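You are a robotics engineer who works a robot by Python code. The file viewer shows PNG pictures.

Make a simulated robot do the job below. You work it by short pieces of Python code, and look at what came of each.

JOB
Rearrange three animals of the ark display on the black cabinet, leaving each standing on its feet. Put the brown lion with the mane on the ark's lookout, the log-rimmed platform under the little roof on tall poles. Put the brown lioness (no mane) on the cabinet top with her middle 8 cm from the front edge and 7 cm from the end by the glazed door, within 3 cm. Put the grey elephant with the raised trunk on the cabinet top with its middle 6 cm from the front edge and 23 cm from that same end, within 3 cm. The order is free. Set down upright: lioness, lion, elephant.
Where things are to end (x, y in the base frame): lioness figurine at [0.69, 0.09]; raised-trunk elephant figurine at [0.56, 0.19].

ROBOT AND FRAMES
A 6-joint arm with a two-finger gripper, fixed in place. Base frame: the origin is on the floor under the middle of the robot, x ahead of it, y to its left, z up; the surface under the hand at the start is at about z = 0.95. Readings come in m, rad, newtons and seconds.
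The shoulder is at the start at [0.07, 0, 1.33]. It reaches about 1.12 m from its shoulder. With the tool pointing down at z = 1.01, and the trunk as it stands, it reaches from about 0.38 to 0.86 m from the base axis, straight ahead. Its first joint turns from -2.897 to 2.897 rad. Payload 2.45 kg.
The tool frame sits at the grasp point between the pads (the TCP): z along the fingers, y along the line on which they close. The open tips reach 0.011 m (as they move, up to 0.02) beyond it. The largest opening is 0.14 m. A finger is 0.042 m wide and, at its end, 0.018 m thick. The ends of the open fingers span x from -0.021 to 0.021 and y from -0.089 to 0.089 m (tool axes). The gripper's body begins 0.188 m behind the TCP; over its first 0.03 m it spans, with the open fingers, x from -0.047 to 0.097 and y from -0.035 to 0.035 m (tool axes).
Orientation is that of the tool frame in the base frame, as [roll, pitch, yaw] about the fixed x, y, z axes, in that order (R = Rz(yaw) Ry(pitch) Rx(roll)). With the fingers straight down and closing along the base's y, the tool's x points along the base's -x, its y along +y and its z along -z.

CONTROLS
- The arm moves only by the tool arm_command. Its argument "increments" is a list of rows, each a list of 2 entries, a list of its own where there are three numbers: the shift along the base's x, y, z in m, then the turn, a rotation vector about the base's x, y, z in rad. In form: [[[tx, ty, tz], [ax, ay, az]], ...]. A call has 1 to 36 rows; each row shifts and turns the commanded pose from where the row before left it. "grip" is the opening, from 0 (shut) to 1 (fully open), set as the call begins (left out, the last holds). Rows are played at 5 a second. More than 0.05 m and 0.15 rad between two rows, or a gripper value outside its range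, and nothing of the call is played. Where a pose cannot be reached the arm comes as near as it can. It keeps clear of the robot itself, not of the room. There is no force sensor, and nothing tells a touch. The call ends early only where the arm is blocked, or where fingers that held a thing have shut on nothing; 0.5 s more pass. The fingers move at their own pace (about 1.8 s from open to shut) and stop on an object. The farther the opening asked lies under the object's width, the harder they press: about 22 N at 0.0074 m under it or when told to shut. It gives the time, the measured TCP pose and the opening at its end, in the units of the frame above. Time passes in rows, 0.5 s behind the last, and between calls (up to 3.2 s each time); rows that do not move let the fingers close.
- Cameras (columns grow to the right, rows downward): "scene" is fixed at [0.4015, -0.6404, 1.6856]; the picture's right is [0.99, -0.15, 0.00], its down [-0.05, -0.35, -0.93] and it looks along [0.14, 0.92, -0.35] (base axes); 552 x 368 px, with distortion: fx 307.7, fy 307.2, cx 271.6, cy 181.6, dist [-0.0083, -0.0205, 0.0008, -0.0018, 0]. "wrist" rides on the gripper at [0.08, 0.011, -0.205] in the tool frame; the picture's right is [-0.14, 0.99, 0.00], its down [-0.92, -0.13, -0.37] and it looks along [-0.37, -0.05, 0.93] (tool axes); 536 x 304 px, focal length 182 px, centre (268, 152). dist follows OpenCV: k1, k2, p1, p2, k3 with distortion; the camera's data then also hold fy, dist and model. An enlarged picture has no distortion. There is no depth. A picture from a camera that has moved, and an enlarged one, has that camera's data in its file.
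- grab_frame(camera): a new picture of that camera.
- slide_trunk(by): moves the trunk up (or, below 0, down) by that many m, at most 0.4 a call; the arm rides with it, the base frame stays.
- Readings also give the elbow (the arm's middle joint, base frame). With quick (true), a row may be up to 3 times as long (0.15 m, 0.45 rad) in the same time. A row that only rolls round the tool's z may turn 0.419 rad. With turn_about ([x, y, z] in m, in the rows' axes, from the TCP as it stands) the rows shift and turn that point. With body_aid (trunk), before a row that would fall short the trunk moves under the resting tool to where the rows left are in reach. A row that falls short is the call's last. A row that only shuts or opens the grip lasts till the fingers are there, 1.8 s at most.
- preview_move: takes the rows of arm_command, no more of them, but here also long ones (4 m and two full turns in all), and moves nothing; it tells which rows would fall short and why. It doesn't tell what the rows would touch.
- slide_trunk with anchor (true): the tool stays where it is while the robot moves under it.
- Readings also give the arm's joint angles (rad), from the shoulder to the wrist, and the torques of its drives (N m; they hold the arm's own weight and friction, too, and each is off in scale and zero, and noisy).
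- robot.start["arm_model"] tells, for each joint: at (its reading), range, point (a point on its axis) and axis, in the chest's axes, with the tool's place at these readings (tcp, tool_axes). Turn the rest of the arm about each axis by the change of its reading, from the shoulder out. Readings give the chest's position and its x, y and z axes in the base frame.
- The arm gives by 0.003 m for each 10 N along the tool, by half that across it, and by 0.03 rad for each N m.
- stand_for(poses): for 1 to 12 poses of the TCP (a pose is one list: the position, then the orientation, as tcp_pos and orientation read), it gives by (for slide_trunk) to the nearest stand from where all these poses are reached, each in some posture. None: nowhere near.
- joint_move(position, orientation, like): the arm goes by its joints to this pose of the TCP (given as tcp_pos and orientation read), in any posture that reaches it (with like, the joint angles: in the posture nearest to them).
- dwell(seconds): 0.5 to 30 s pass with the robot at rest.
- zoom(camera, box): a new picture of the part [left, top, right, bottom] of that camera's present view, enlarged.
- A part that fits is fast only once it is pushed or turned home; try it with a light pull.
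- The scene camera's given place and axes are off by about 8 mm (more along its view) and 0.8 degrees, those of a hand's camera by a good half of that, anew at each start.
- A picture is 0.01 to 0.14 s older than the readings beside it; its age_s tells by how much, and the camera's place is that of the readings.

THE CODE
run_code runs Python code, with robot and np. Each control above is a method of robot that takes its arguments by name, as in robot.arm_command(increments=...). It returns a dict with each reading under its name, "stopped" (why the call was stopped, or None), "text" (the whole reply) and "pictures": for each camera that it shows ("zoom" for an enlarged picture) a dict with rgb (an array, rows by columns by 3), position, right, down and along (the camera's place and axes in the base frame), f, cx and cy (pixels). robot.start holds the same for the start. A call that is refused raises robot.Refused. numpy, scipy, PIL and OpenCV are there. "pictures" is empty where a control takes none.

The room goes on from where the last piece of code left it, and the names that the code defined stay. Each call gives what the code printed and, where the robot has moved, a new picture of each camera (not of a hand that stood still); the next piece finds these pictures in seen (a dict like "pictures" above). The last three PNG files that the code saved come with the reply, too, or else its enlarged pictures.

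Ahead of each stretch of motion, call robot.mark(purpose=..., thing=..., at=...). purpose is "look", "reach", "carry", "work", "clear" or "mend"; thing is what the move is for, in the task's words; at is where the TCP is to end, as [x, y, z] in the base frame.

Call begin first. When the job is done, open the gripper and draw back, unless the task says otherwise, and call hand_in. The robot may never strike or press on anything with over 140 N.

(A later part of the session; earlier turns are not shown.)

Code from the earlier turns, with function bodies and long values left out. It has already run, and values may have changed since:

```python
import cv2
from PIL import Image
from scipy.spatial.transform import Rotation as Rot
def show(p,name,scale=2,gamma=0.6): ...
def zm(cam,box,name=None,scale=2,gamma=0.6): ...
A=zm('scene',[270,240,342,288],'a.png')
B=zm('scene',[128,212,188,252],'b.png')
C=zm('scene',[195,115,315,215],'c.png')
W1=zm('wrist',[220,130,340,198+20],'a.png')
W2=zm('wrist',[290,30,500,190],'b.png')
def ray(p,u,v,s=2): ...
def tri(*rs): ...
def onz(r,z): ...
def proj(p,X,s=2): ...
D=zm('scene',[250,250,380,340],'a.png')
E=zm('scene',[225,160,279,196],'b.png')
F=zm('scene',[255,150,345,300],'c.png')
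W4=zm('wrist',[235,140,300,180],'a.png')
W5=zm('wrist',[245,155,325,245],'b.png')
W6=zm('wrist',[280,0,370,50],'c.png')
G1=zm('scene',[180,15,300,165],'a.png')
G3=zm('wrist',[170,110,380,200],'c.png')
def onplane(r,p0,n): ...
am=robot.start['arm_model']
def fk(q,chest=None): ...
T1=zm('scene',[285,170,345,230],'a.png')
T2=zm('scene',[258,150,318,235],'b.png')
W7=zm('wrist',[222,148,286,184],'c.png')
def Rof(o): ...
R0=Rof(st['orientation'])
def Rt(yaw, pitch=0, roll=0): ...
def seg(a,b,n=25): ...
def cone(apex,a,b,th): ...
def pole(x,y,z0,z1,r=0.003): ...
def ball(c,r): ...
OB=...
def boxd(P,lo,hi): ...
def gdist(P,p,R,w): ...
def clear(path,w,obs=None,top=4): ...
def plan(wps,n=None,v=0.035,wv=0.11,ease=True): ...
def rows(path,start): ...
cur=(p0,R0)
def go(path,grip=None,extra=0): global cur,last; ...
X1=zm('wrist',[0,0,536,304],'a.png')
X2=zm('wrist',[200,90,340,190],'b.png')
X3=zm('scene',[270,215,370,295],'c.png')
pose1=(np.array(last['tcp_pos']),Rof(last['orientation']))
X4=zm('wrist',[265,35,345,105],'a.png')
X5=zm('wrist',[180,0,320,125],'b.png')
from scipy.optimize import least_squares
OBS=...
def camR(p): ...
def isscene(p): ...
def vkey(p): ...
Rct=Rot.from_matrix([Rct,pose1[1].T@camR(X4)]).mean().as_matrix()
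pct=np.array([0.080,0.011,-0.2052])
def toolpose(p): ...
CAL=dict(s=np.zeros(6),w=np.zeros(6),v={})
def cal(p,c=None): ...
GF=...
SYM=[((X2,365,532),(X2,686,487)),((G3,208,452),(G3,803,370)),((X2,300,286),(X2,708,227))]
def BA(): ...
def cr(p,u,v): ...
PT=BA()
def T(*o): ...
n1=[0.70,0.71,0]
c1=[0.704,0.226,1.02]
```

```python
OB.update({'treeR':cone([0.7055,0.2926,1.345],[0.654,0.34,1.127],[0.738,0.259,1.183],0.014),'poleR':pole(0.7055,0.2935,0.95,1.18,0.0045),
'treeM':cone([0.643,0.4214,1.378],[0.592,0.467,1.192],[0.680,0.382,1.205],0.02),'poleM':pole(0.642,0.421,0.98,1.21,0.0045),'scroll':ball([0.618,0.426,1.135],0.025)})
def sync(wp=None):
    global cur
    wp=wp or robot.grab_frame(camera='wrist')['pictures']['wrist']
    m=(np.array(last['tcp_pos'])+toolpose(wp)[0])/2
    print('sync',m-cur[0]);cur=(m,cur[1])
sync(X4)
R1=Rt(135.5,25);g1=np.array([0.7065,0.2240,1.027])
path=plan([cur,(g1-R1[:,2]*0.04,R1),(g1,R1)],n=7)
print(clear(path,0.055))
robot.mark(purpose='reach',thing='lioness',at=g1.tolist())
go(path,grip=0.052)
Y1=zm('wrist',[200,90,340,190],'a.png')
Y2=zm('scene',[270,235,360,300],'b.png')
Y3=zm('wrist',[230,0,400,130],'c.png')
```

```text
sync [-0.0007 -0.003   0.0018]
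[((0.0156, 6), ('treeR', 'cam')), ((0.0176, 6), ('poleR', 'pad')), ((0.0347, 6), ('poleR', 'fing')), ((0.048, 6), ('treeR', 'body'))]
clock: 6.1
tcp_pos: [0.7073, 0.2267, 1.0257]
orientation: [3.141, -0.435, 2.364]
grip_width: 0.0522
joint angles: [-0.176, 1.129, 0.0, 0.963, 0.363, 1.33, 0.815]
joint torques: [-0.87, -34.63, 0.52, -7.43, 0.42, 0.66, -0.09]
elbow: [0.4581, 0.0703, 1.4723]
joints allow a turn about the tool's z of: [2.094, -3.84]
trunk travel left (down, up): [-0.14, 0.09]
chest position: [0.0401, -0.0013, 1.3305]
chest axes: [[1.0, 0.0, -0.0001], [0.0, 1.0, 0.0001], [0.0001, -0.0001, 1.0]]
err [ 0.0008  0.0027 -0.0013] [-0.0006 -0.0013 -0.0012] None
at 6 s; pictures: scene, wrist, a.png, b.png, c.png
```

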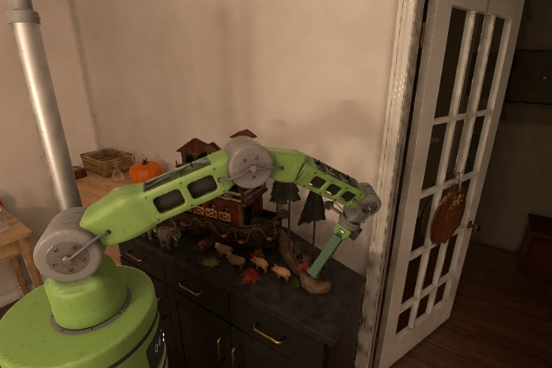

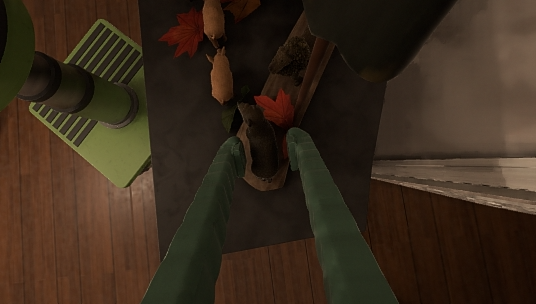

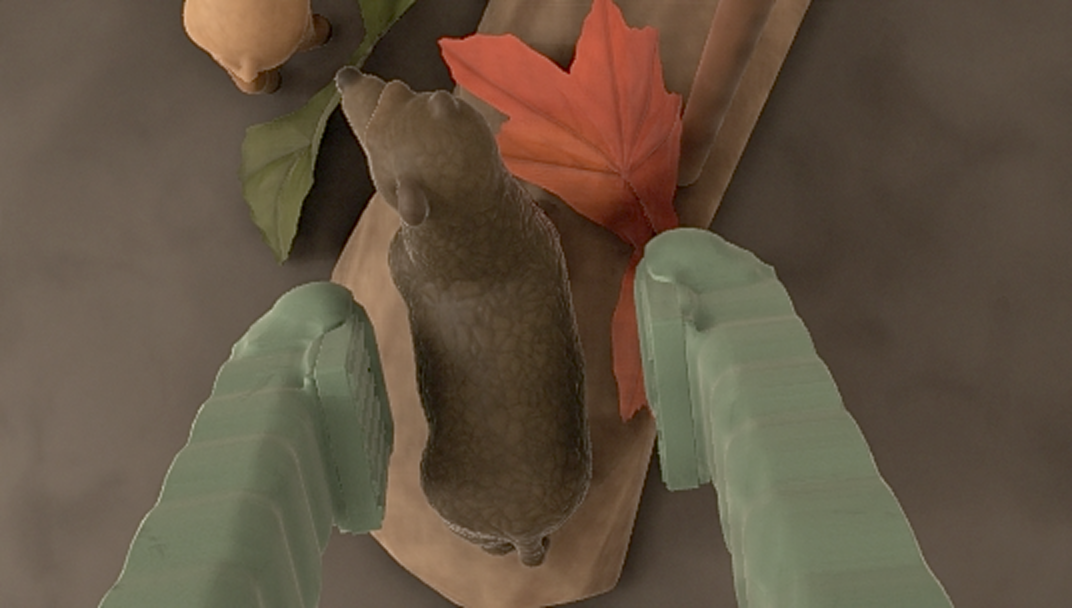

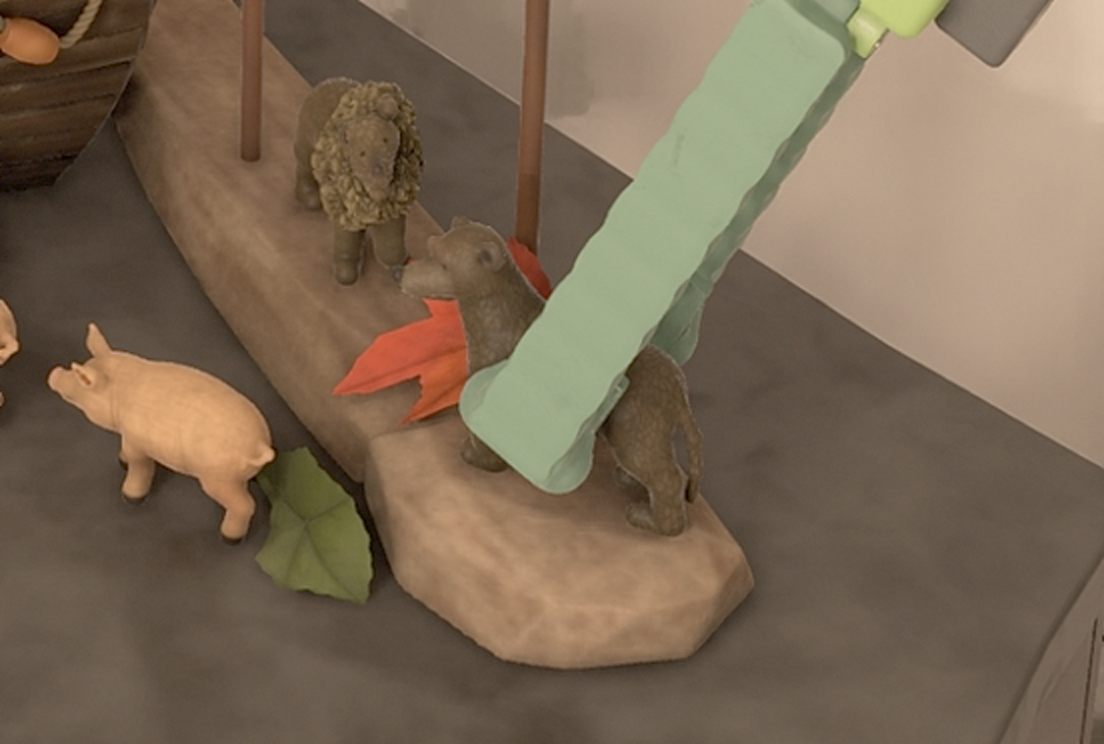

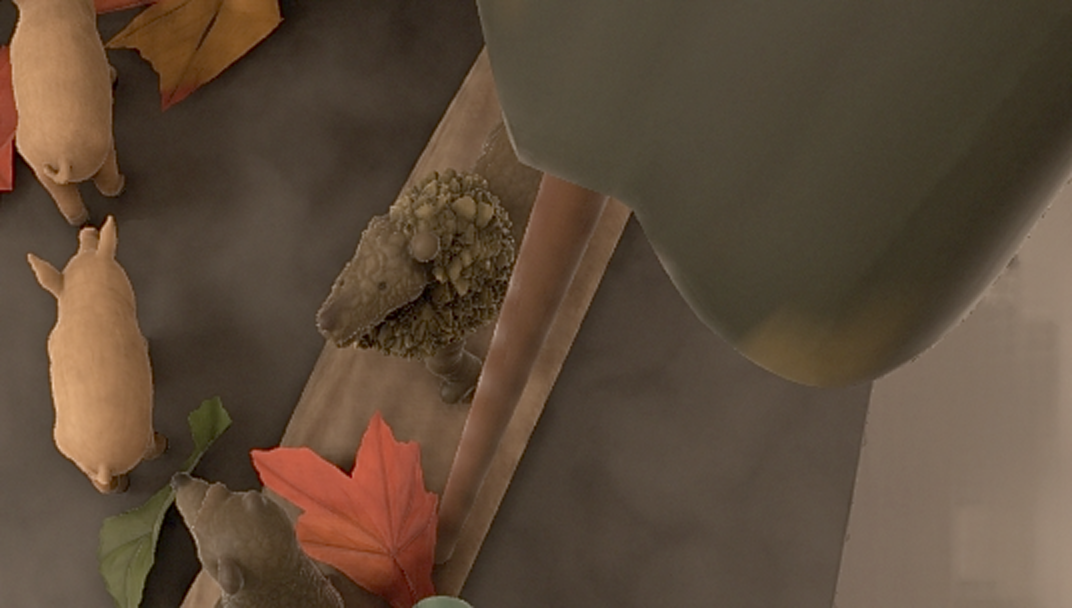

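```python
print(toolpose(Y1)[0],fk(last['joint angles'],last['chest position'])[0])
print('leaf tail',T((W4,232,537),(Y1,625,420)))
OBS['lioness nose'].append((Y1,346,79));OBS['leaf tip'].append((Y1,439,39));OBS['gleaf'].append((Y1,282,265));OBS['pig tail'].append((Y1,247,75));OBS['lion nose'].append((Y3,328,321));OBS['lion eyeL'].append((Y3,381,286));OBS['pig ear'].append((Y3,110,217))
for k in ['lioness nose','leaf tip','gleaf','pig tail','lion nose','lion eyeL','pig ear']:
    o=OBS[k][-1];print(k,proj(cal(o[0]),PT[k])-o[1:])
```

```text
[0.7073 0.2264 1.0253] [0.7082 0.2242 1.0258]
leaf tail (array([0.7303, 0.2366, 0.9847]), np.float64(0.0002))
lioness nose [1.1666 6.0437]
leaf tip [0.4419 6.5314]
gleaf [-1.4094  3.8154]
pig tail [1.8214 7.9322]
lion nose [-1.6502  4.6682]
lion eyeL [1.3725 5.0819]
pig ear [1.1971 4.0591]
at 6 s; pictures: none, as the robot has not moved
```

```python
cur=(cur[0]+np.array([0.0007,0.003,-0.0018]),cur[1])
g1=cur[0]+np.array([-0.0014,-0.0014,0])
robot.mark(purpose='reach',thing='lioness',at=g1.tolist())
go([(g1,R1)],grip=0.0,extra=4)
Y4=zm('wrist',[200,90,340,190],'a.png')
Y5=zm('scene',[270,235,360,300],'b.png')
print(toolpose(Y4)[0])
```

```text
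clock: 7.2
tcp_pos: [0.7063, 0.225, 1.0248]
orientation: [3.14, -0.435, 2.366]
grip_width: 0.0345
joint angles: [-0.176, 1.121, 0.0, 0.981, 0.363, 1.319, 0.81]
joint torques: [-0.49, -34.38, 0.35, -7.84, 0.49, 0.68, -0.17]
elbow: [0.4564, 0.0669, 1.476]
joints allow a turn about the tool's z of: [2.094, -3.665]
trunk travel left (down, up): [-0.14, 0.09]
chest position: [0.04, -0.0012, 1.3305]
chest axes: [[1.0, 0.0, 0.0], [0.0, 1.0, 0.0], [0.0, 0.0, 1.0]]
err [ 0.0005 -0.0006 -0.0004] [ 0.0001 -0.002   0.0004] None
[0.7053 0.225  1.0245]
at 7 s; pictures: scene, wrist, a.png, b.png
```

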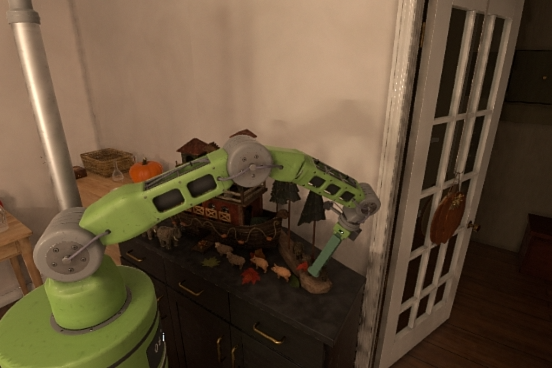

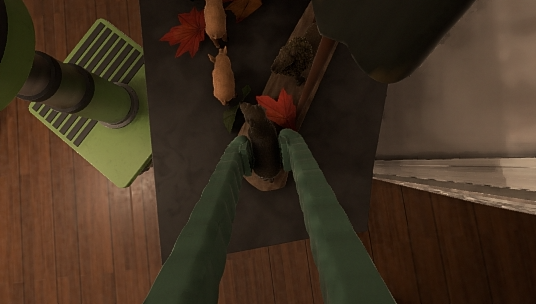

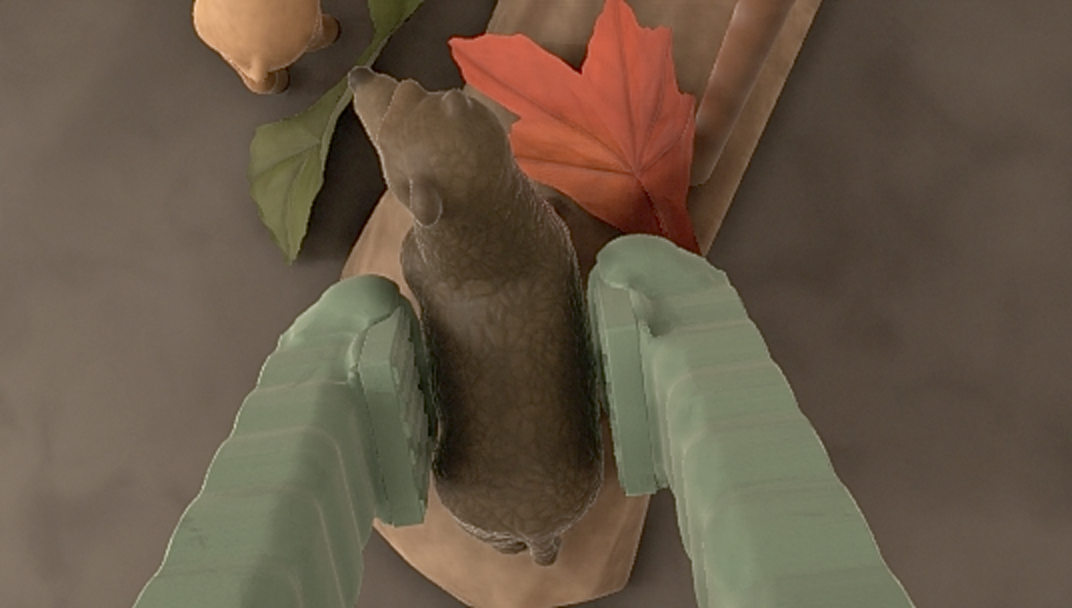

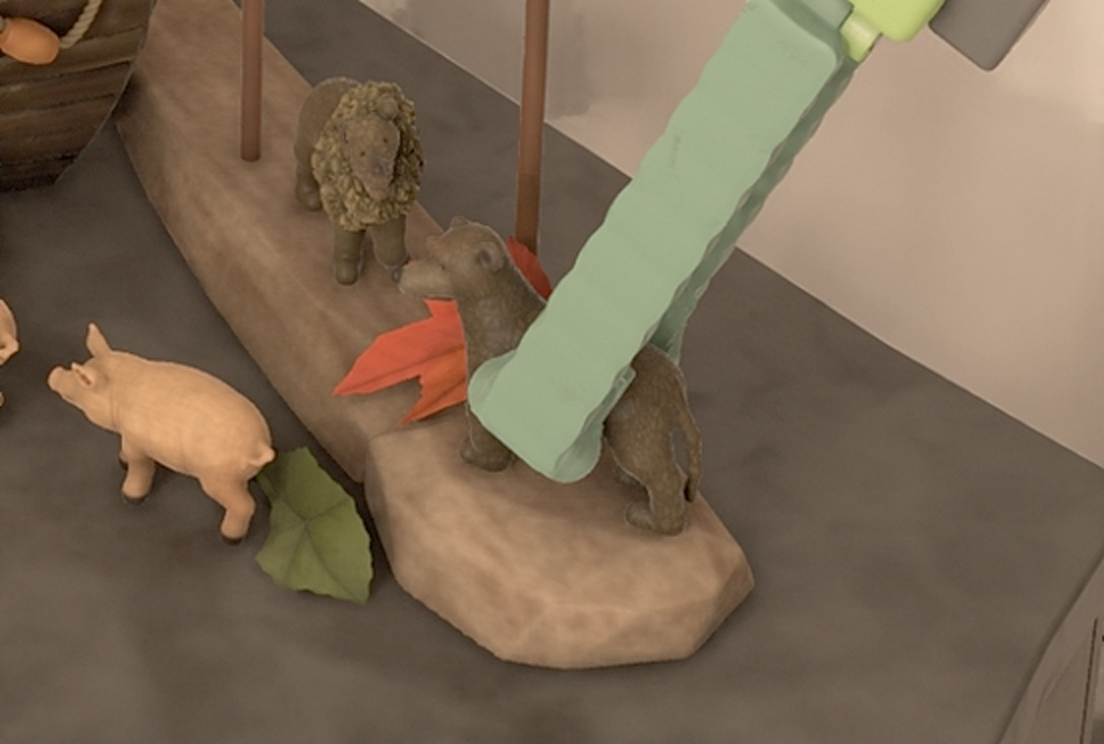

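```python
cf=onz(cr(D,703,741),0.95);ce=onz(cr(D,0,378),0.95);cb=PT['cab back']
e1=onz(cr(X1,349,0),0.95);e2=onz(cr(X1,376,400),0.95);e3=onz(cr(X1,456,440),0.95);e4=onz(cr(X1,709,403),0.95)
us=(e1-e2)/np.linalg.norm(e1-e2);ud=(e4-e3)/np.linalg.norm(e4-e3)
corner=tri((e2,us),(e3,ud))[0]
print(cf,ce,corner,us,ud,corner+0.07*us+0.08*ud,corner+0.23*us+0.06*ud)
t1=np.array([0.697,0.087,0.998])
path=plan([cur,(g1+[0.002,-0.008,0.03],R1),([0.70,0.13,1.052],R1),(t1+[0,0,0.012],R1)],v=0.022)
print(len(path),clear(path,0.035),robot.preview_move(increments=rows(path,cur))['text'])
robot.mark(purpose='carry',thing='lioness',at=t1.tolist())
go(path)
Z1=zm('wrist',[200,90,340,190],'a.png')
Z2=zm('scene',[290,275,365,330],'b.png')
Z3=zm('wrist',[260,0,400,90],'c.png')
print(toolpose(Z1)[0])
```

```text
[ 0.6796 -0.0178  0.95  ] [0.4534 0.2038 0.95  ] [ 0.679  -0.0174  0.95  ] [-0.7082  0.706   0.    ] [0.6615 0.75   0.    ] [0.6823 0.0921 0.95  ] [0.5558 0.19   0.95  ]
11 [((0.0175, 0), ('treeR', 'cam')), ((0.0202, 0), ('poleR', 'pad')), ((0.0355, 0), ('poleR', 'fing')), ((0.0454, 1), ('treeR', 'fing'))] every row is in reach
clock: 9.4
tcp_pos: [0.6993, 0.0985, 1.0311]
orientation: [3.139, -0.438, 2.366]
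grip_width: 0.0
joint angles: [-0.005, 1.059, 0.0, 1.094, 0.316, 1.319, 0.649]
joint torques: [-1.57, -33.89, 0.24, -7.58, 0.24, 0.67, -0.01]
elbow: [0.4477, 0.003, 1.4979]
joints allow a turn about the tool's z of: [2.269, -3.665]
trunk travel left (down, up): [-0.14, 0.09]
chest position: [0.0402, -0.0014, 1.3305]
chest axes: [[1.0, 0.0, -0.0002], [0.0, 1.0, 0.0002], [0.0002, -0.0002, 1.0]]
stopped in row 10: the held thing left the tool; the commanded pose is now the measured one
err [0.0023 0.0115 0.0211] [ 0.0028 -0.0005 -0.    ] stopped in row 10: the held thing left the tool; the commanded pose is now the measured one
[0.6981 0.1005 1.0306]
at 10 s; pictures: scene, wrist, a.png, b.png, c.png
```

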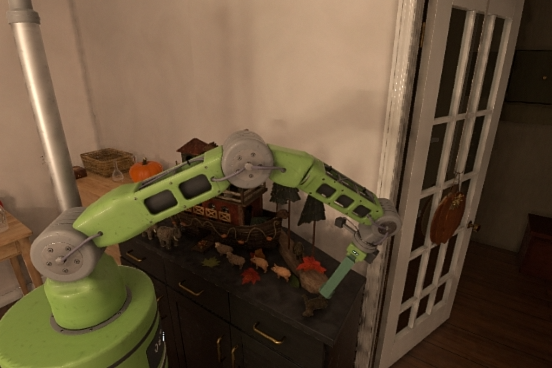

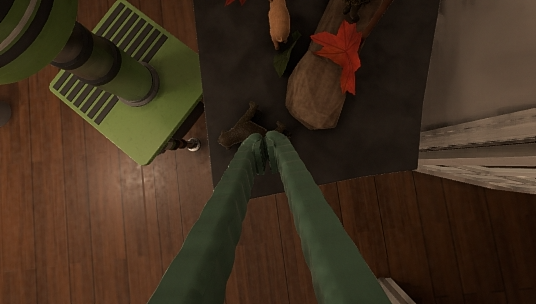

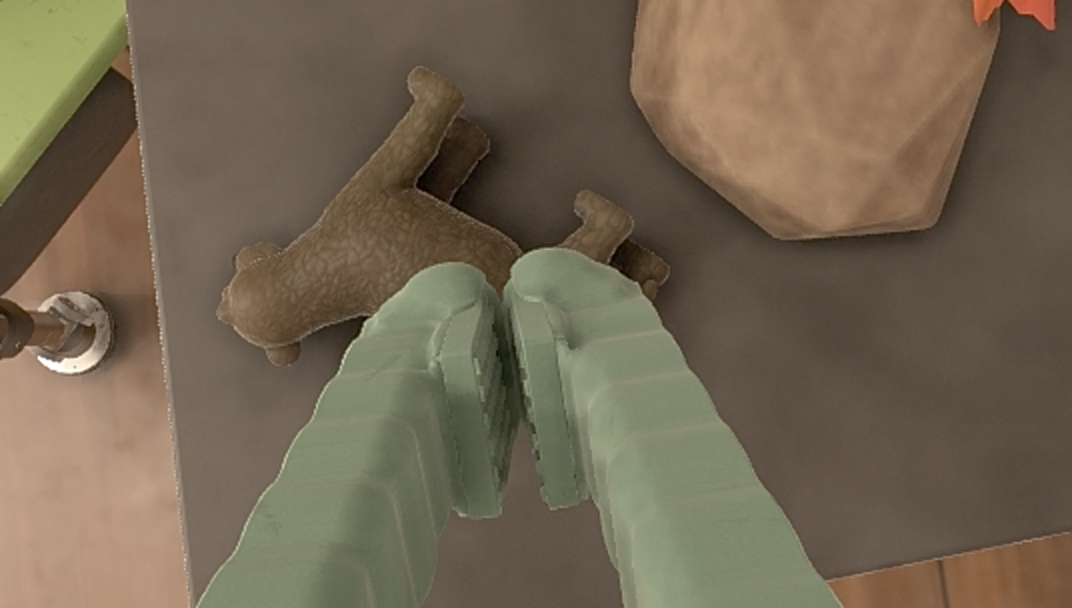

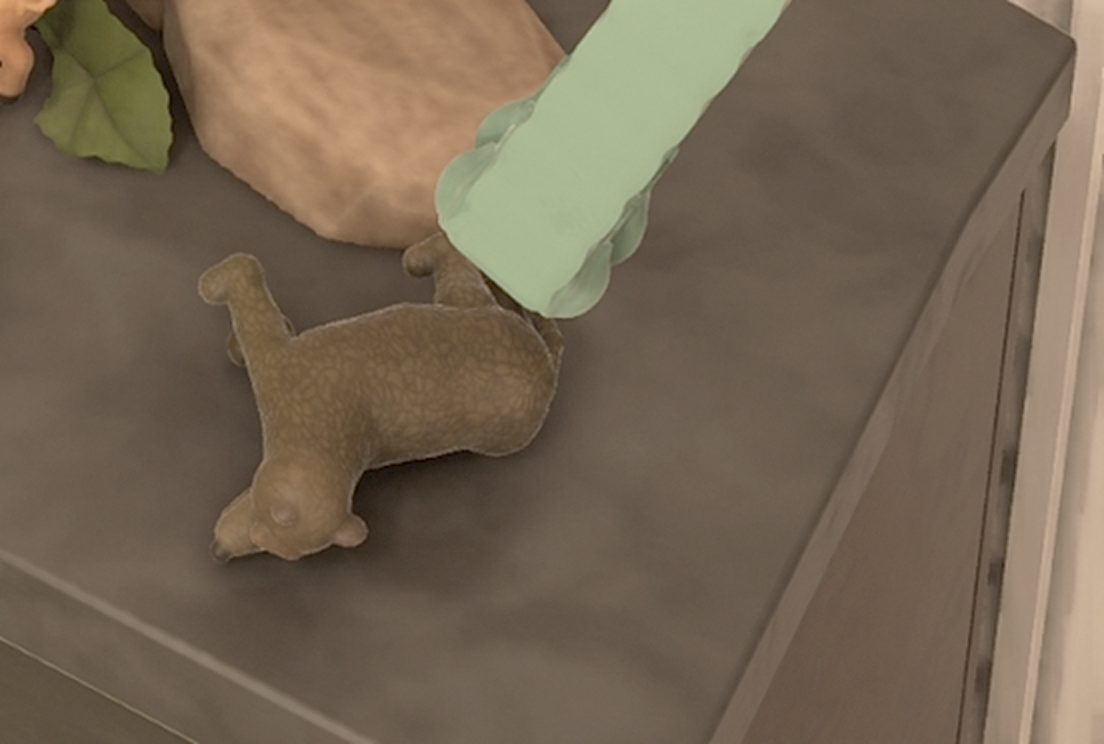

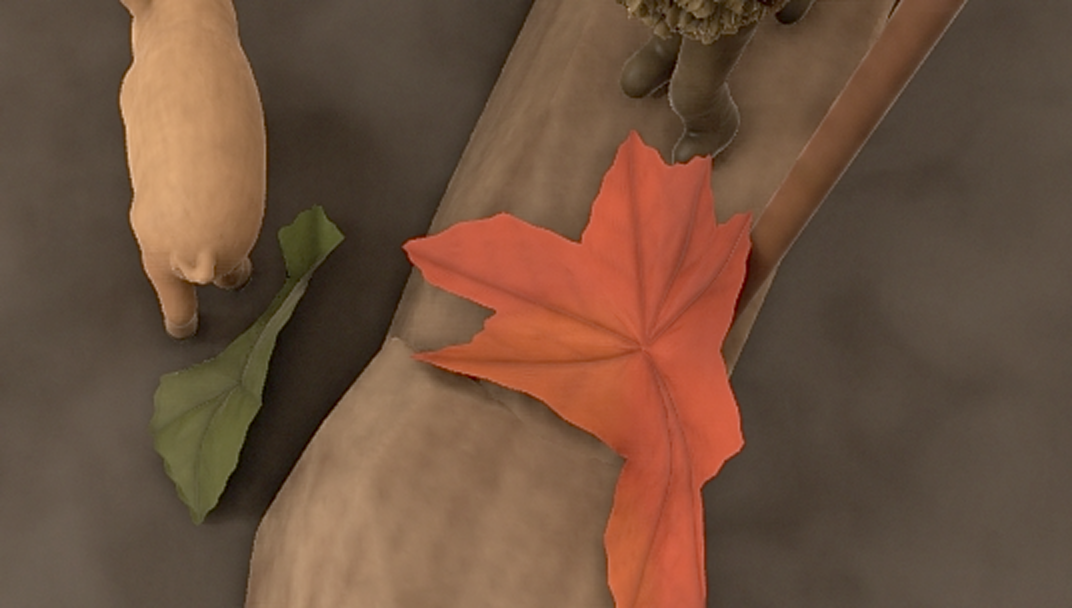

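```python
cur=((np.array(last['tcp_pos'])+toolpose(Z1)[0])/2,Rof(last['orientation']))
Z4=zm('wrist',[235,125,305,180],'a.png')
Z5=zm('scene',[312,275,345,303],'b.png')
Z6=zm('wrist',[200,95,300,160],'c.png')
t,R=toolpose(Z1)
def intool(p,u,v,ax,val,wp):
    t,R=toolpose(wp);return R.T@(onplane(cr(p,u,v),t+R[:,ax]*val,R[:,ax])-t)
for uv in [(438,215),(545,315),(495,145),(612,255),(535,97),(645,195),(600,300)]: print(uv,intool(Z2,*uv,1,-0.012,Z1))
for uv in [(440,355),(470,355),(480,292),(455,264)]: print(uv,intool(Z1,*uv,0,0.019,Z1))
for uv in [(460,517),(500,517),(520,420)]: print(uv,intool(Z1,*uv,0,-0.019,Z1))
```

```text
(438, 215) [ 0.0169 -0.012   0.0203]
(545, 315) [-0.0152 -0.012   0.0218]
(495, 145) [ 0.0161 -0.012  -0.0094]
(612, 255) [-0.0185 -0.012  -0.0073]
(535, 97) [ 0.0154 -0.012  -0.0294]
(645, 195) [-0.0161 -0.012  -0.0285]
(600, 300) [-0.0225 -0.012   0.0062]
(440, 355) [ 0.019  -0.0075 -0.031 ]
(470, 355) [ 0.019  -0.0025 -0.033 ]
(480, 292) [ 0.019  -0.002   0.0014]
(455, 264) [ 0.019  -0.008   0.0244]
(460, 517) [-0.019  -0.0113 -0.0158]
(500, 517) [-0.019  -0.0036 -0.0178]
(520, 420) [-0.019   0.0002  0.026 ]
at 10 s; pictures: a.png, b.png, c.png
```

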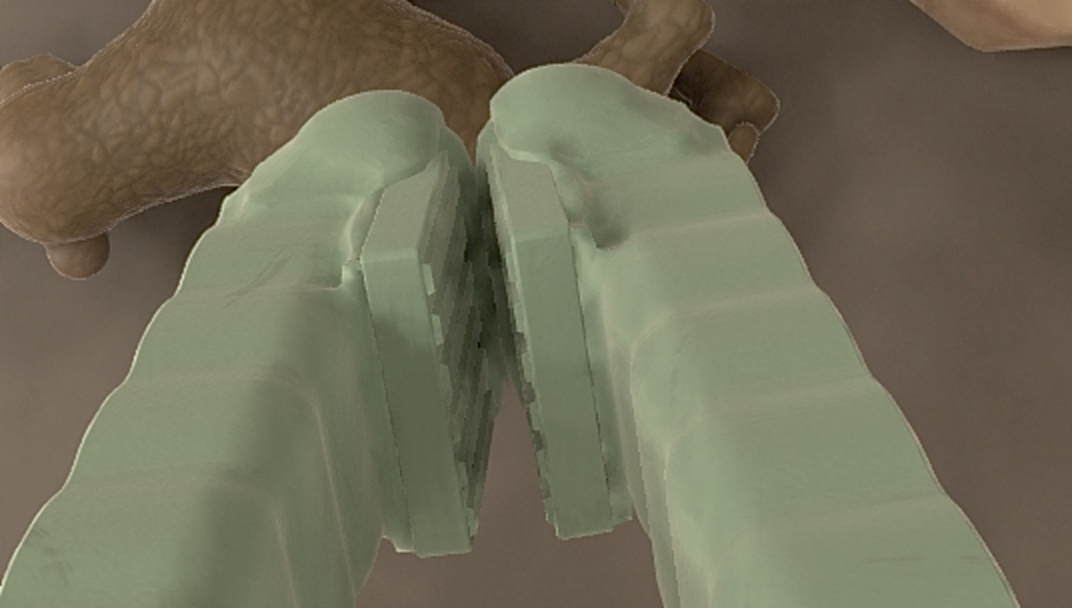

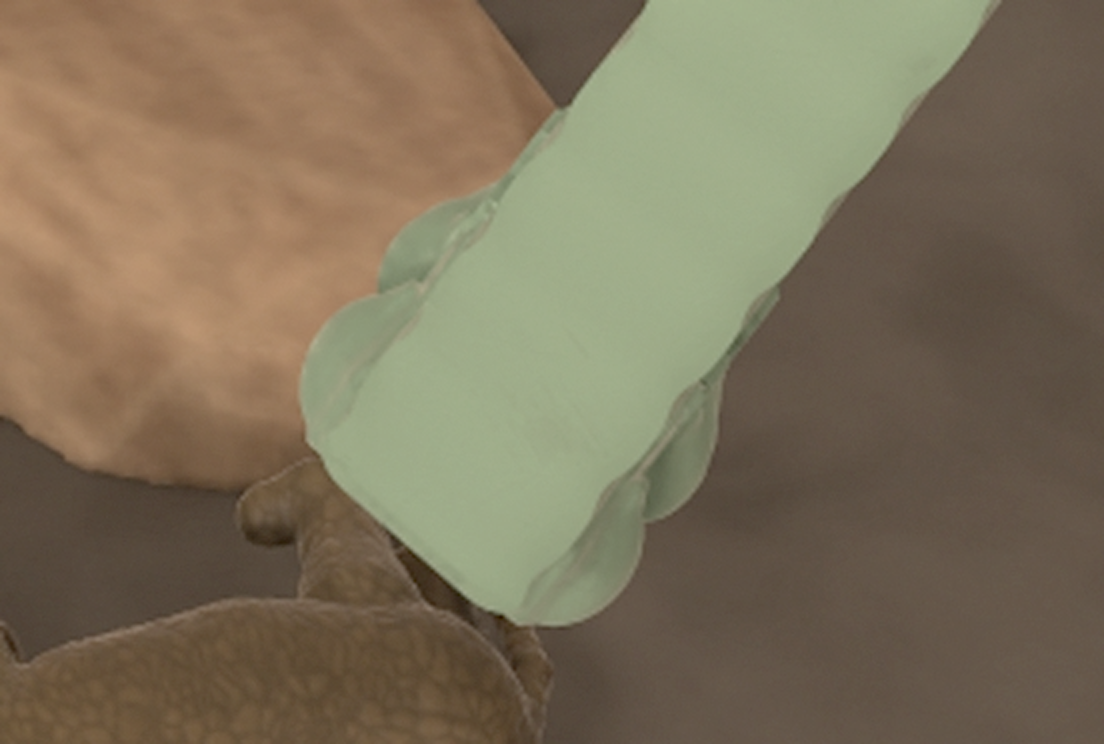

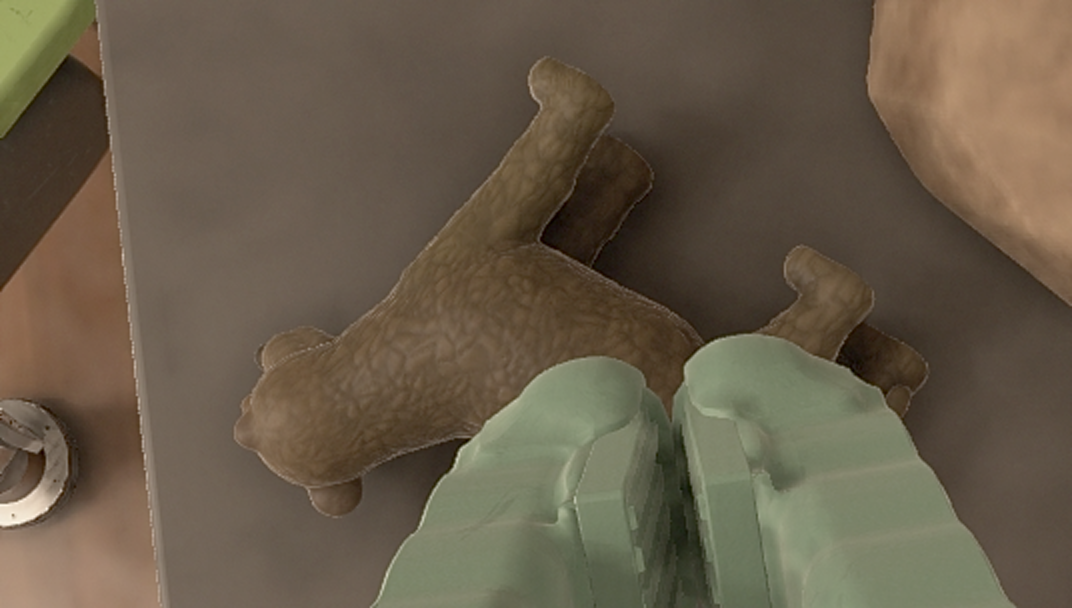

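```python
S={'nose':PT['lioness nose'],'earL':T((A,607,272),(Y1,412,200),(X2,534,118)),'earR':T((A,567,227),(Y1,443,105),(X2,558,48)),'FRtoe':T((W7,487,268),(Y4,556,212)),'FLtoe':T((A,582,533),(W7,406,247)),'tail':T((A,880,590),(Y1,532,552))}
Lq={'nose':T((Z2,220,550),(Z6,264,358)),'earL':T((Z2,352,531),(Z6,336,497)),'earR':T((Z2,284,513),(Z6,248,432)),'FRtoe':T((Z2,213,288),(Z6,545,77)),'HRtoe':T((Z2,417,262),(Z6,800,266)),'FRheel':T((Z2,245,268),(Z6,595,105)),'HRheel':T((Z2,445,245),(Z6,855,295)),'head':T((Z2,303,505),(Z6,305,425))}
print(S);print(Lq)
print('outline z=.968',[ (uv,onz(cr(Z6,*uv),0.968)[:2]) for uv in [(335,338),(395,290),(450,222),(540,242),(700,345),(400,452),(470,438)]])
print('scene outline',[ (uv,onz(cr(Z2,*uv),0.968)[:2]) for uv in [(262,430),(556,385),(500,455),(420,458),(420,305),(370,468),(535,435)]])
print('left feet',onz(cr(Z6,630,165),0.957),onz(cr(Z6,905,360),0.957))
print('standing HL toe',onz(cr(A,803,620),0.982),'HR toe',onz(cr(A,787,568),0.982),'HL heel',onz(cr(A,852,630),0.982))
```

```text
{'nose': array([0.652, 0.252, 1.043]), 'earL': (array([0.6778, 0.2414, 1.0533]), np.float64(0.0005)), 'earR': (array([0.6724, 0.2572, 1.0556]), np.float64(0.0005)), 'FRtoe': (array([0.6845, 0.2621, 0.9801]), np.float64(0.0028)), 'FLtoe': (array([0.6743, 0.2416, 0.9813]), np.float64(0.0001)), 'tail': (array([0.7323, 0.2002, 0.9894]), np.float64(0.0003))}
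{'nose': (array([0.6143, 0.0821, 0.9539]), np.float64(0.0005)), 'earL': (array([0.6426, 0.0719, 0.9647]), np.float64(0.0006)), 'earR': (array([0.6263, 0.0722, 0.9724]), np.float64(0.0005)), 'FRtoe': (array([0.6289, 0.1482, 0.971 ]), np.float64(0.0009)), 'HRtoe': (array([0.6815, 0.1489, 0.9703]), np.float64(0.0007)), 'FRheel': (array([0.6383, 0.1496, 0.9738]), np.float64(0.0001)), 'HRheel': (array([0.6905, 0.1509, 0.972 ]), np.float64(0.0006)), 'head': (array([0.6322, 0.0783, 0.9682]), np.float64(0.0009))}
outline z=.968 [((335, 338), array([0.6262, 0.0932])), ((395, 290), array([0.6293, 0.1057])), ((450, 222), array([0.6295, 0.1203])), ((540, 242), array([0.6437, 0.1268])), ((700, 345), array([0.6755, 0.1293])), ((400, 452), array([0.6468, 0.0849])), ((470, 438), array([0.6547, 0.0939]))]
scene outline [((262, 430), array([0.6299, 0.1023])), ((556, 385), array([0.7032, 0.1046])), ((500, 455), array([0.6828, 0.0852])), ((420, 458), array([0.664 , 0.0874])), ((420, 305), array([0.6791, 0.1363])), ((370, 468), array([0.6516, 0.0863])), ((535, 435), array([0.6929, 0.0899]))]
left feet [0.6449 0.1478 0.957 ] [0.7032 0.1495 0.957 ]
standing HL toe [0.7154 0.202  0.982 ] HR toe [0.7175 0.2203 0.982 ] HL heel [0.7253 0.1967 0.982 ]
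at 10 s; pictures: none, as the robot has not moved
```

```python
def kabsch(P,Q):
    P=np.array(P);Q=np.array(Q);R=Rot.align_vectors(Q-Q.mean(0),P-P.mean(0))[0].as_matrix();t=Q.mean(0)-R@P.mean(0)
    return R,t,np.linalg.norm(P@R.T+t-Q,axis=1)
def Rz(a): return Rot.from_euler('z',a,degrees=True).as_matrix()
o_s=np.array([0.7046,0.2266,0.977]);R_s=Rz(135.5)
Sp={'nose':S['nose'],'earL':S['earL'][0],'earR':S['earR'][0],'FRtoe':onz(cr(W7,487,266),0.9815),'HRtoe':onz(cr(A,787,568),0.9815),'FLtoe':S['FLtoe'][0],'HLtoe':onz(cr(A,803,620),0.9815),'tail':S['tail'][0]}
M={k:R_s.T@(v-o_s) for k,v in Sp.items()};print(M)
ks=['nose','earL','earR','FRtoe','HRtoe']
R_l,o_l,res=kabsch([M[k] for k in ks],[Lq[k][0] for k in ks]);print(R_l,o_l,res)
def caps(a,b,r,r2=None,n=8):
    return [(np.array(a)+(np.array(b)-a)*t,r+((r2 or r)-r)*t) for t in np.linspace(0,1,n)]
LS=caps([-.017,0,.041],[.020,0,.041],.0165)+caps([.020,0,.045],[.036,.002,.070],.0155,.0135)+caps([.038,.003,.069],M['nose']+[-.003,-.002,-.002],.009,.005)\
 +caps([.028,-.009,.035],M['FRtoe']+[-.007,0,0.001],.008,.006)+caps([.025,.009,.035],M['FLtoe']+[-.007,0,0.001],.008,.006)\
 +caps([-.02,-.008,.035],M['HRtoe']+[-.008,0,0.001],.009,.005)+caps([-.024,.008,.035],M['HLtoe']+[-.008,0,0.001],.009,.005)+caps([-.035,0,.042],M['tail'],.003)+[(M[k],.004) for k in M]
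g=np.random.RandomState(1).randn(120,3);g/=np.linalg.norm(g,axis=1)[:,None]
LP=np.vstack([c+g*r for c,r in LS])
def overlay(p,P,name,extra=None):
    a=(255*(p['rgb']/255.)**0.6).astype(np.uint8);a=cv2.resize(a,None,fx=2,fy=2,interpolation=cv2.INTER_CUBIC);c=cal(p)
    m=np.zeros(a.shape[:2],np.uint8)
    for x,r in P:
        uv=proj(c,x);cv2.circle(m,tuple(int(round(i)) for i in uv),int(round(r*2*c['f']/((x-c['position'])@c['along']))),255,-1)
    cs,_=cv2.findContours(m,cv2.RETR_LIST,cv2.CHAIN_APPROX_NONE);cv2.drawContours(a,cs,-1,(0,255,255),1)
    Image.fromarray(a).save(name)
def xf(S_,R,o): return [(R@c+o,r) for c,r in S_]
overlay(A,xf(LS,R_s,o_s),'a.png');overlay(Z2,xf(LS,R_l,o_l),'b.png');overlay(Z6,xf(LS,R_l,o_l),'c.png')
```

```text
{'nose': array([0.0554, 0.0188, 0.066 ]), 'earL': array([0.0295, 0.0083, 0.0763]), 'earR': array([0.0444, 0.0008, 0.0786]), 'FRtoe': array([ 0.0395, -0.0079,  0.0045]), 'HRtoe': array([-0.0133, -0.0051,  0.0045]), 'FLtoe': array([0.0321, 0.0106, 0.0043]), 'HLtoe': array([-0.0247,  0.0094,  0.0045]), 'tail': array([-0.0383, -0.0006,  0.0124])}
[[-0.9992  0.0217  0.0326]
 [-0.0352 -0.1317 -0.9907]
 [-0.0172 -0.991   0.1324]] [0.6682 0.1517 0.9638] [0.0015 0.0024 0.0003 0.0014 0.0008]
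at 10 s; pictures: a.png, b.png, c.png
```

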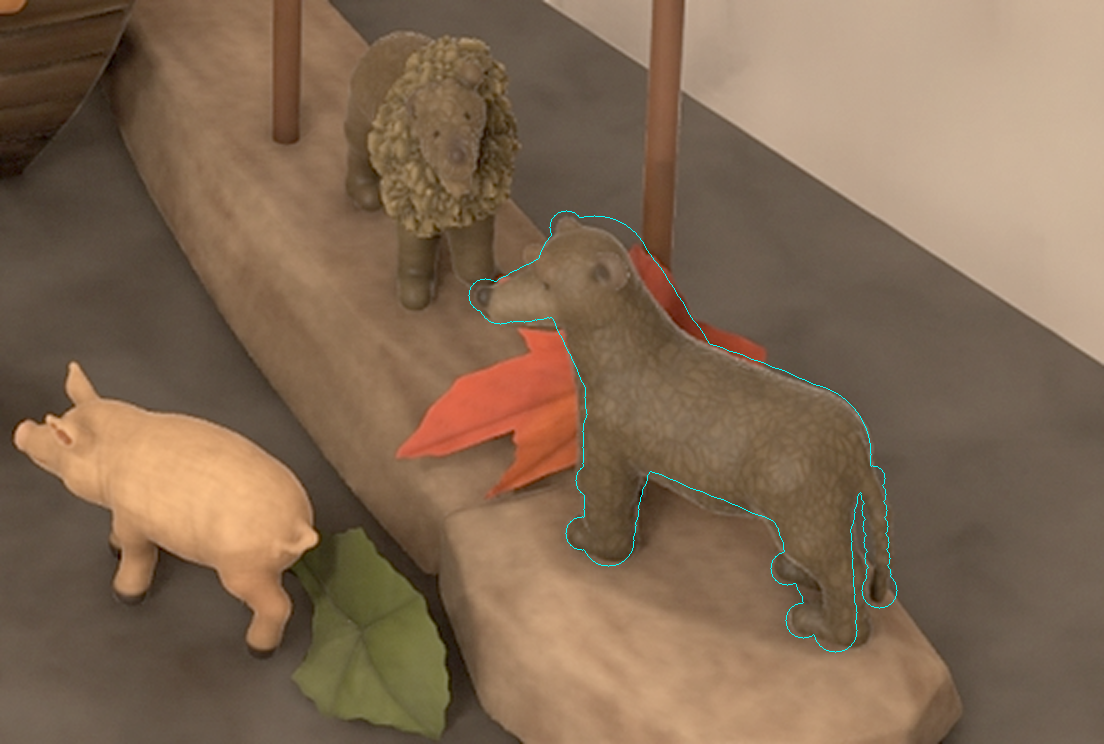

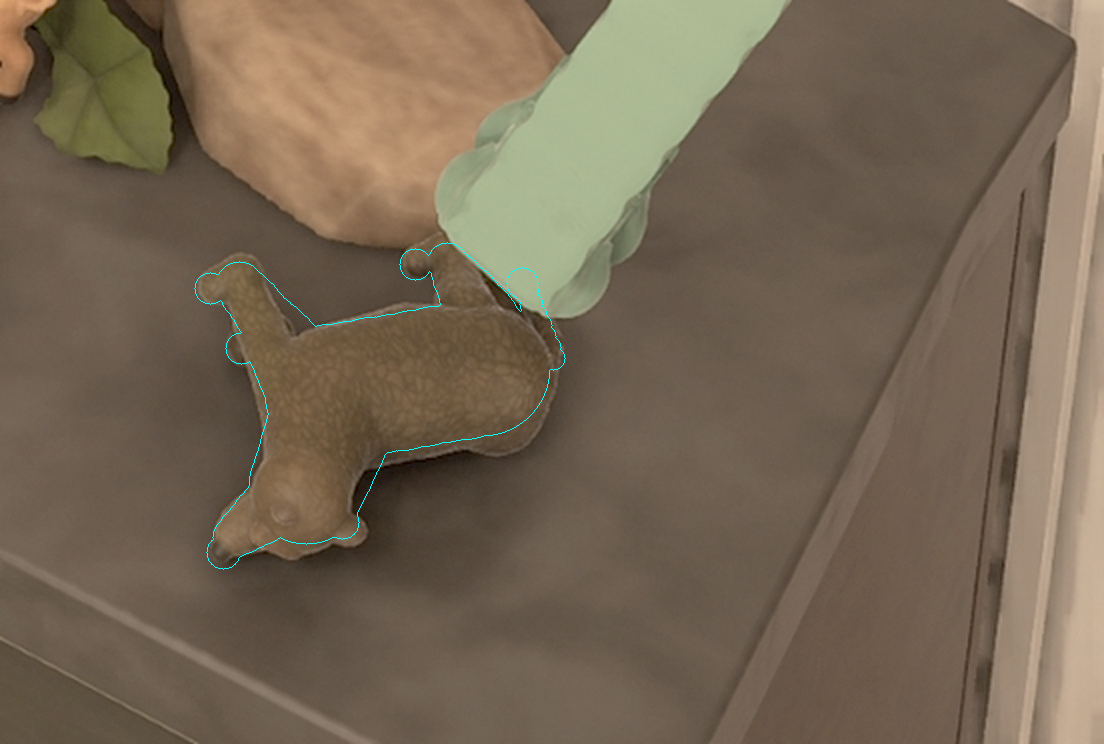

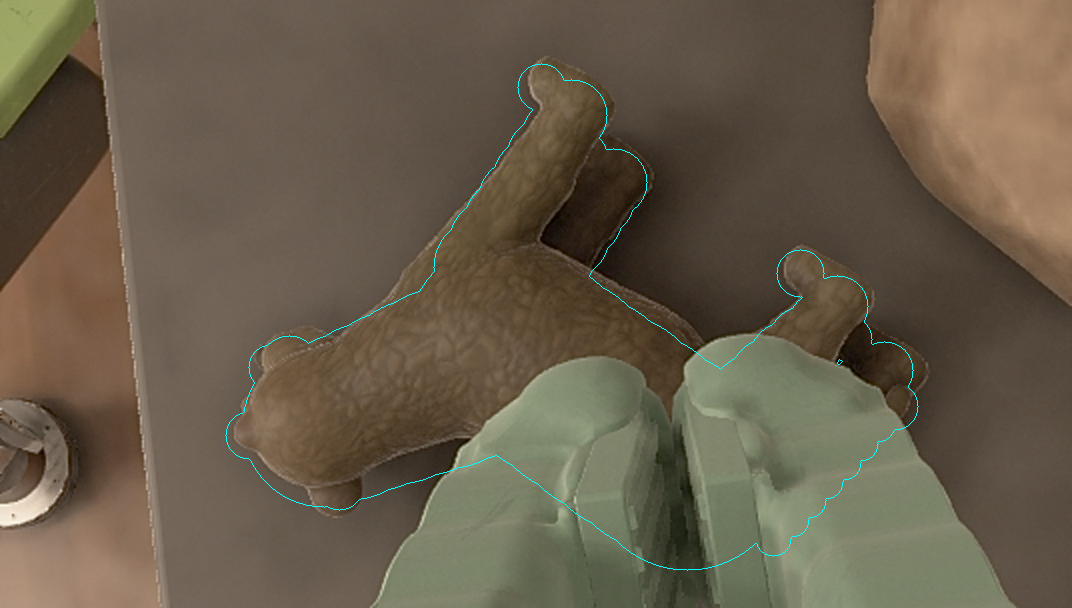

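```python
lo=np.array([r[0] for r in am['range']]);hi=np.array([r[1] for r in am['range']]);ix=[0,1,3,4,5,6]
def ik(p,R,q0):
    def f(x):
        q=np.zeros(7);q[ix]=x;t,S_,_=fk(q,last['chest position']);return np.r_[t-p,0.3*Rot.from_matrix(S_@R.T).as_rotvec()]
    s=least_squares(f,np.array(q0)[ix]);q=np.zeros(7);q[ix]=s.x;return q,s.cost
def ikpath(path,q0=None):
    q=np.array(last['joint angles'] if q0 is None else q0);Q=[]
    for p,R in path:
        q,c=ik(p,R,q);Q.append(q)
        if c>1e-8: print('unreachable')
    return np.array(Q)
PW=LP@R_l.T+o_l
for al in (20,25,30,35):
  for yy in (0.108,0.111,0.114):
    R=Rt(92,al);z=0.95+0.002+0.0185*np.cos(np.radians(al))+0.017*np.sin(np.radians(al))
    p=np.array([0.668,yy,z]);Q=(PW-p)@R
    m=(np.abs(Q[:,0])<0.021)&(Q[:,2]<0.018);Q=Q[m];v=np.abs(Q[:,1])-0.11*Q[:,2]
    a=Q[np.argmax(v*(Q[:,1]>0))];b=Q[np.argmax(v*(Q[:,1]<0))]
    print(al,yy,round(z,4),'rump',a,'chest',b)
R2=Rt(92,28);g2=np.array([0.668,0.112,0.9765])
Rin=R2.T@R_l;oin=R2.T@(o_l-g2)
def toolfor(Ro,oo,Rin,oin):
    R=Ro@Rin.T;return oo-R@oin,R
for hd in (270,290,315,335):
    pf,Rf=toolfor(Rz(hd),np.array([0.685,0.095,0.951]),Rin,oin)
    path=plan([cur,(g2,R2)])+plan([(g2,R2),(g2+[0,0,0.02],R2),(pf+[0,0,0.015],Rf),(pf,Rf)])
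    Q=ikpath(path);print(hd,pf,-Rf[:,2],len(path),'maxstep',np.abs(np.diff(Q,axis=0)).max(0));print(Q[::5][:,ix],Q[-1][ix])
```

```text
20 0.108 0.9752 rump [0.0194 0.042  0.0153] chest [-0.0205 -0.0465 -0.0065]
20 0.111 0.9752 rump [0.0204 0.0424 0.0162] chest [-0.0199 -0.0446 -0.0062]
20 0.114 0.9752 rump [0.0204 0.0434 0.0151] chest [-0.0204 -0.0434 -0.0034]
25 0.108 0.976 rump [0.0177 0.042  0.0176] chest [-0.0202 -0.0465 -0.0076]
25 0.111 0.976 rump [0.0191 0.0423 0.0178] chest [-0.0196 -0.0446 -0.0072]
25 0.114 0.976 rump [0.0187 0.0434 0.0175] chest [-0.0205 -0.0431 -0.0109]
30 0.108 0.9765 rump [0.0153 0.0418 0.0179] chest [-0.0197 -0.0465 -0.0088]
30 0.111 0.9765 rump [0.0138 0.0418 0.0173] chest [-0.0203 -0.045  -0.0125]
30 0.114 0.9765 rump [0.0131 0.042  0.0176] chest [-0.021  -0.044  -0.0116]
35 0.108 0.9769 rump [0.0113 0.0414 0.0177] chest [-0.0191 -0.0465 -0.0102]
35 0.111 0.9769 rump [0.0106 0.0417 0.0179] chest [-0.0206 -0.0459 -0.0135]
35 0.114 0.9769 rump [0.0089 0.0418 0.0178] chest [-0.0201 -0.044  -0.0131]
270 [0.6777 0.0936 0.992 ] [-0.8129  0.0151  0.5822] 33 maxstep [0.026  0.0422 0.     0.0756 1.4309 0.1067 1.3615]
[[-0.0004  1.0478  1.1332  0.3372  1.2836  0.6794]
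 [ 0.0497  0.9482  1.4778  0.5677  0.948   0.8725]
 [ 0.051   0.8658  1.6463  0.6838  0.7908  0.9273]
 [-0.0545  0.7564  1.7929  0.5192  0.5148  0.8151]
 [-0.1821  0.6733  2.0117 -0.2312  0.0897  1.2252]
 [-0.27    0.701   2.2196 -2.6565  0.4718  3.3096]
 [-0.2828  0.8182  2.3314 -2.83    0.9258  3.1785]] [-0.2795  0.8816  2.3252 -2.8561  1.0119  3.1618]
290 [0.6786 0.0912 0.992 ] [-0.769  -0.2639  0.5822] 36 maxstep [0.0159 0.0419 0.     0.0756 0.6876 0.0919 0.7752]
[[-0.0004  1.0478  1.1332  0.3372  1.2836  0.6794]
 [ 0.0497  0.9482  1.4778  0.5677  0.948   0.8725]
 [ 0.0542  0.8681  1.6451  0.691   0.7952  0.9194]
 [-0.0164  0.773   1.7825  0.6379  0.5622  0.6702]
 [-0.0896  0.6857  1.9878  0.904   0.2047  0.0081]
 [-0.1176  0.6779  2.1922  2.8912  0.3357 -2.4244]
 [-0.0757  0.7633  2.312   2.928   0.7652 -2.9297]
 [-0.0222  0.8817  2.3225  2.8458  1.0092 -3.1664]] [-0.0222  0.8817  2.3225  2.8458  1.0092 -3.1664]
315 [0.6808 0.0888 0.992 ] [-0.5855 -0.5641  0.5822] 39 maxstep [0.0182 0.0372 0.     0.0756 0.1998 0.0753 0.3076]
[[-0.0004  1.0478  1.1332  0.3372  1.2836  0.6794]
 [ 0.0497  0.9482  1.4778  0.5677  0.948   0.8725]
 [ 0.0568  0.8697  1.6447  0.6973  0.7981  0.9102]
 [ 0.0193  0.7923  1.7702  0.7326  0.6138  0.5428]
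 [-0.0024  0.7203  1.944   1.071   0.3829 -0.249 ]
 [ 0.026   0.7079  2.1016  1.9479  0.3953 -1.6636]
 [ 0.1061  0.7678  2.1731  2.1996  0.6507 -2.4925]
 [ 0.1884  0.8454  2.1581  2.1201  0.8392 -2.9081]] [ 0.2103  0.9053  2.1291  2.0953  0.8925 -3.0296]
335 [0.6832 0.0878 0.992 ] [-0.3572 -0.7304  0.5822] 42 maxstep [0.0164 0.0326 0.     0.0756 0.0923 0.0753 0.2051]
[[-0.0004  1.0478  1.1332  0.3372  1.2836  0.6794]
 [ 0.0497  0.9482  1.4778  0.5677  0.948   0.8725]
 [ 0.0588  0.8712  1.6438  0.7017  0.8012  0.906 ]
 [ 0.0442  0.8112  1.7532  0.7811  0.6616  0.4875]
 [ 0.0522  0.7604  1.8883  1.0571  0.5214 -0.258 ]
 [ 0.1021  0.7584  1.9908  1.4905  0.5322 -1.2532]
 [ 0.181   0.8119  2.0094  1.6588  0.6874 -2.0163]
 [ 0.2482  0.884   1.9522  1.5994  0.8382 -2.4814]
 [ 0.2822  0.9374  1.8801  1.5048  0.9319 -2.7423]] [ 0.2822  0.9701  1.8667  1.5191  0.9308 -2.7662]
at 10 s; pictures: none, as the robot has not moved
```

```python
R2=Rt(94,24);g2=np.array([0.668,0.114,0.9765])
path=plan([cur,(g2-R2[:,2]*0.045,R2)],n=8)
print(clear(path,0.105),robot.preview_move(increments=rows(path,cur))['text'])
robot.mark(purpose='mend',thing='fallen lioness',at=g2.tolist())
go(path,grip=0.105)
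U1=zm('wrist',[190,85,350,190],'a.png')
U2=zm('scene',[285,275,360,330],'b.png')
overlay(U1,xf(LS,R_l,o_l),'c.png')
print(toolpose(U1)[0])
```

```text
[((0.122, 0), ('poleR', 'pad')), ((0.1359, 0), ('poleR', 'fing')), ((0.14, 0), ('treeR', 'cam')), ((0.1538, 0), ('treeR', 'fing'))] every row is in reach
clock: 11.7
tcp_pos: [0.6699, 0.0961, 1.018]
orientation: [-3.141, -0.414, 1.641]
grip_width: 0.1054
joint angles: [0.054, 0.833, 0.0, 1.62, 0.571, 0.833, 1.026]
joint torques: [-0.92, -28.56, 0.5, -6.47, 0.25, 0.62, 0.0]
elbow: [0.4028, -0.02, 1.5823]
joints allow a turn about the tool's z of: [1.92, -4.014]
trunk travel left (down, up): [-0.14, 0.09]
chest position: [0.0402, -0.0011, 1.3305]
chest axes: [[1.0, 0.0, -0.0001], [0.0, 1.0, -0.0001], [0.0001, 0.0001, 1.0]]
err [0.0006 0.0004 0.0004] [-0.0049  0.0002  0.0006] None
[0.6689 0.0971 1.016 ]
at 12 s; pictures: scene, wrist, a.png, b.png, c.png
```

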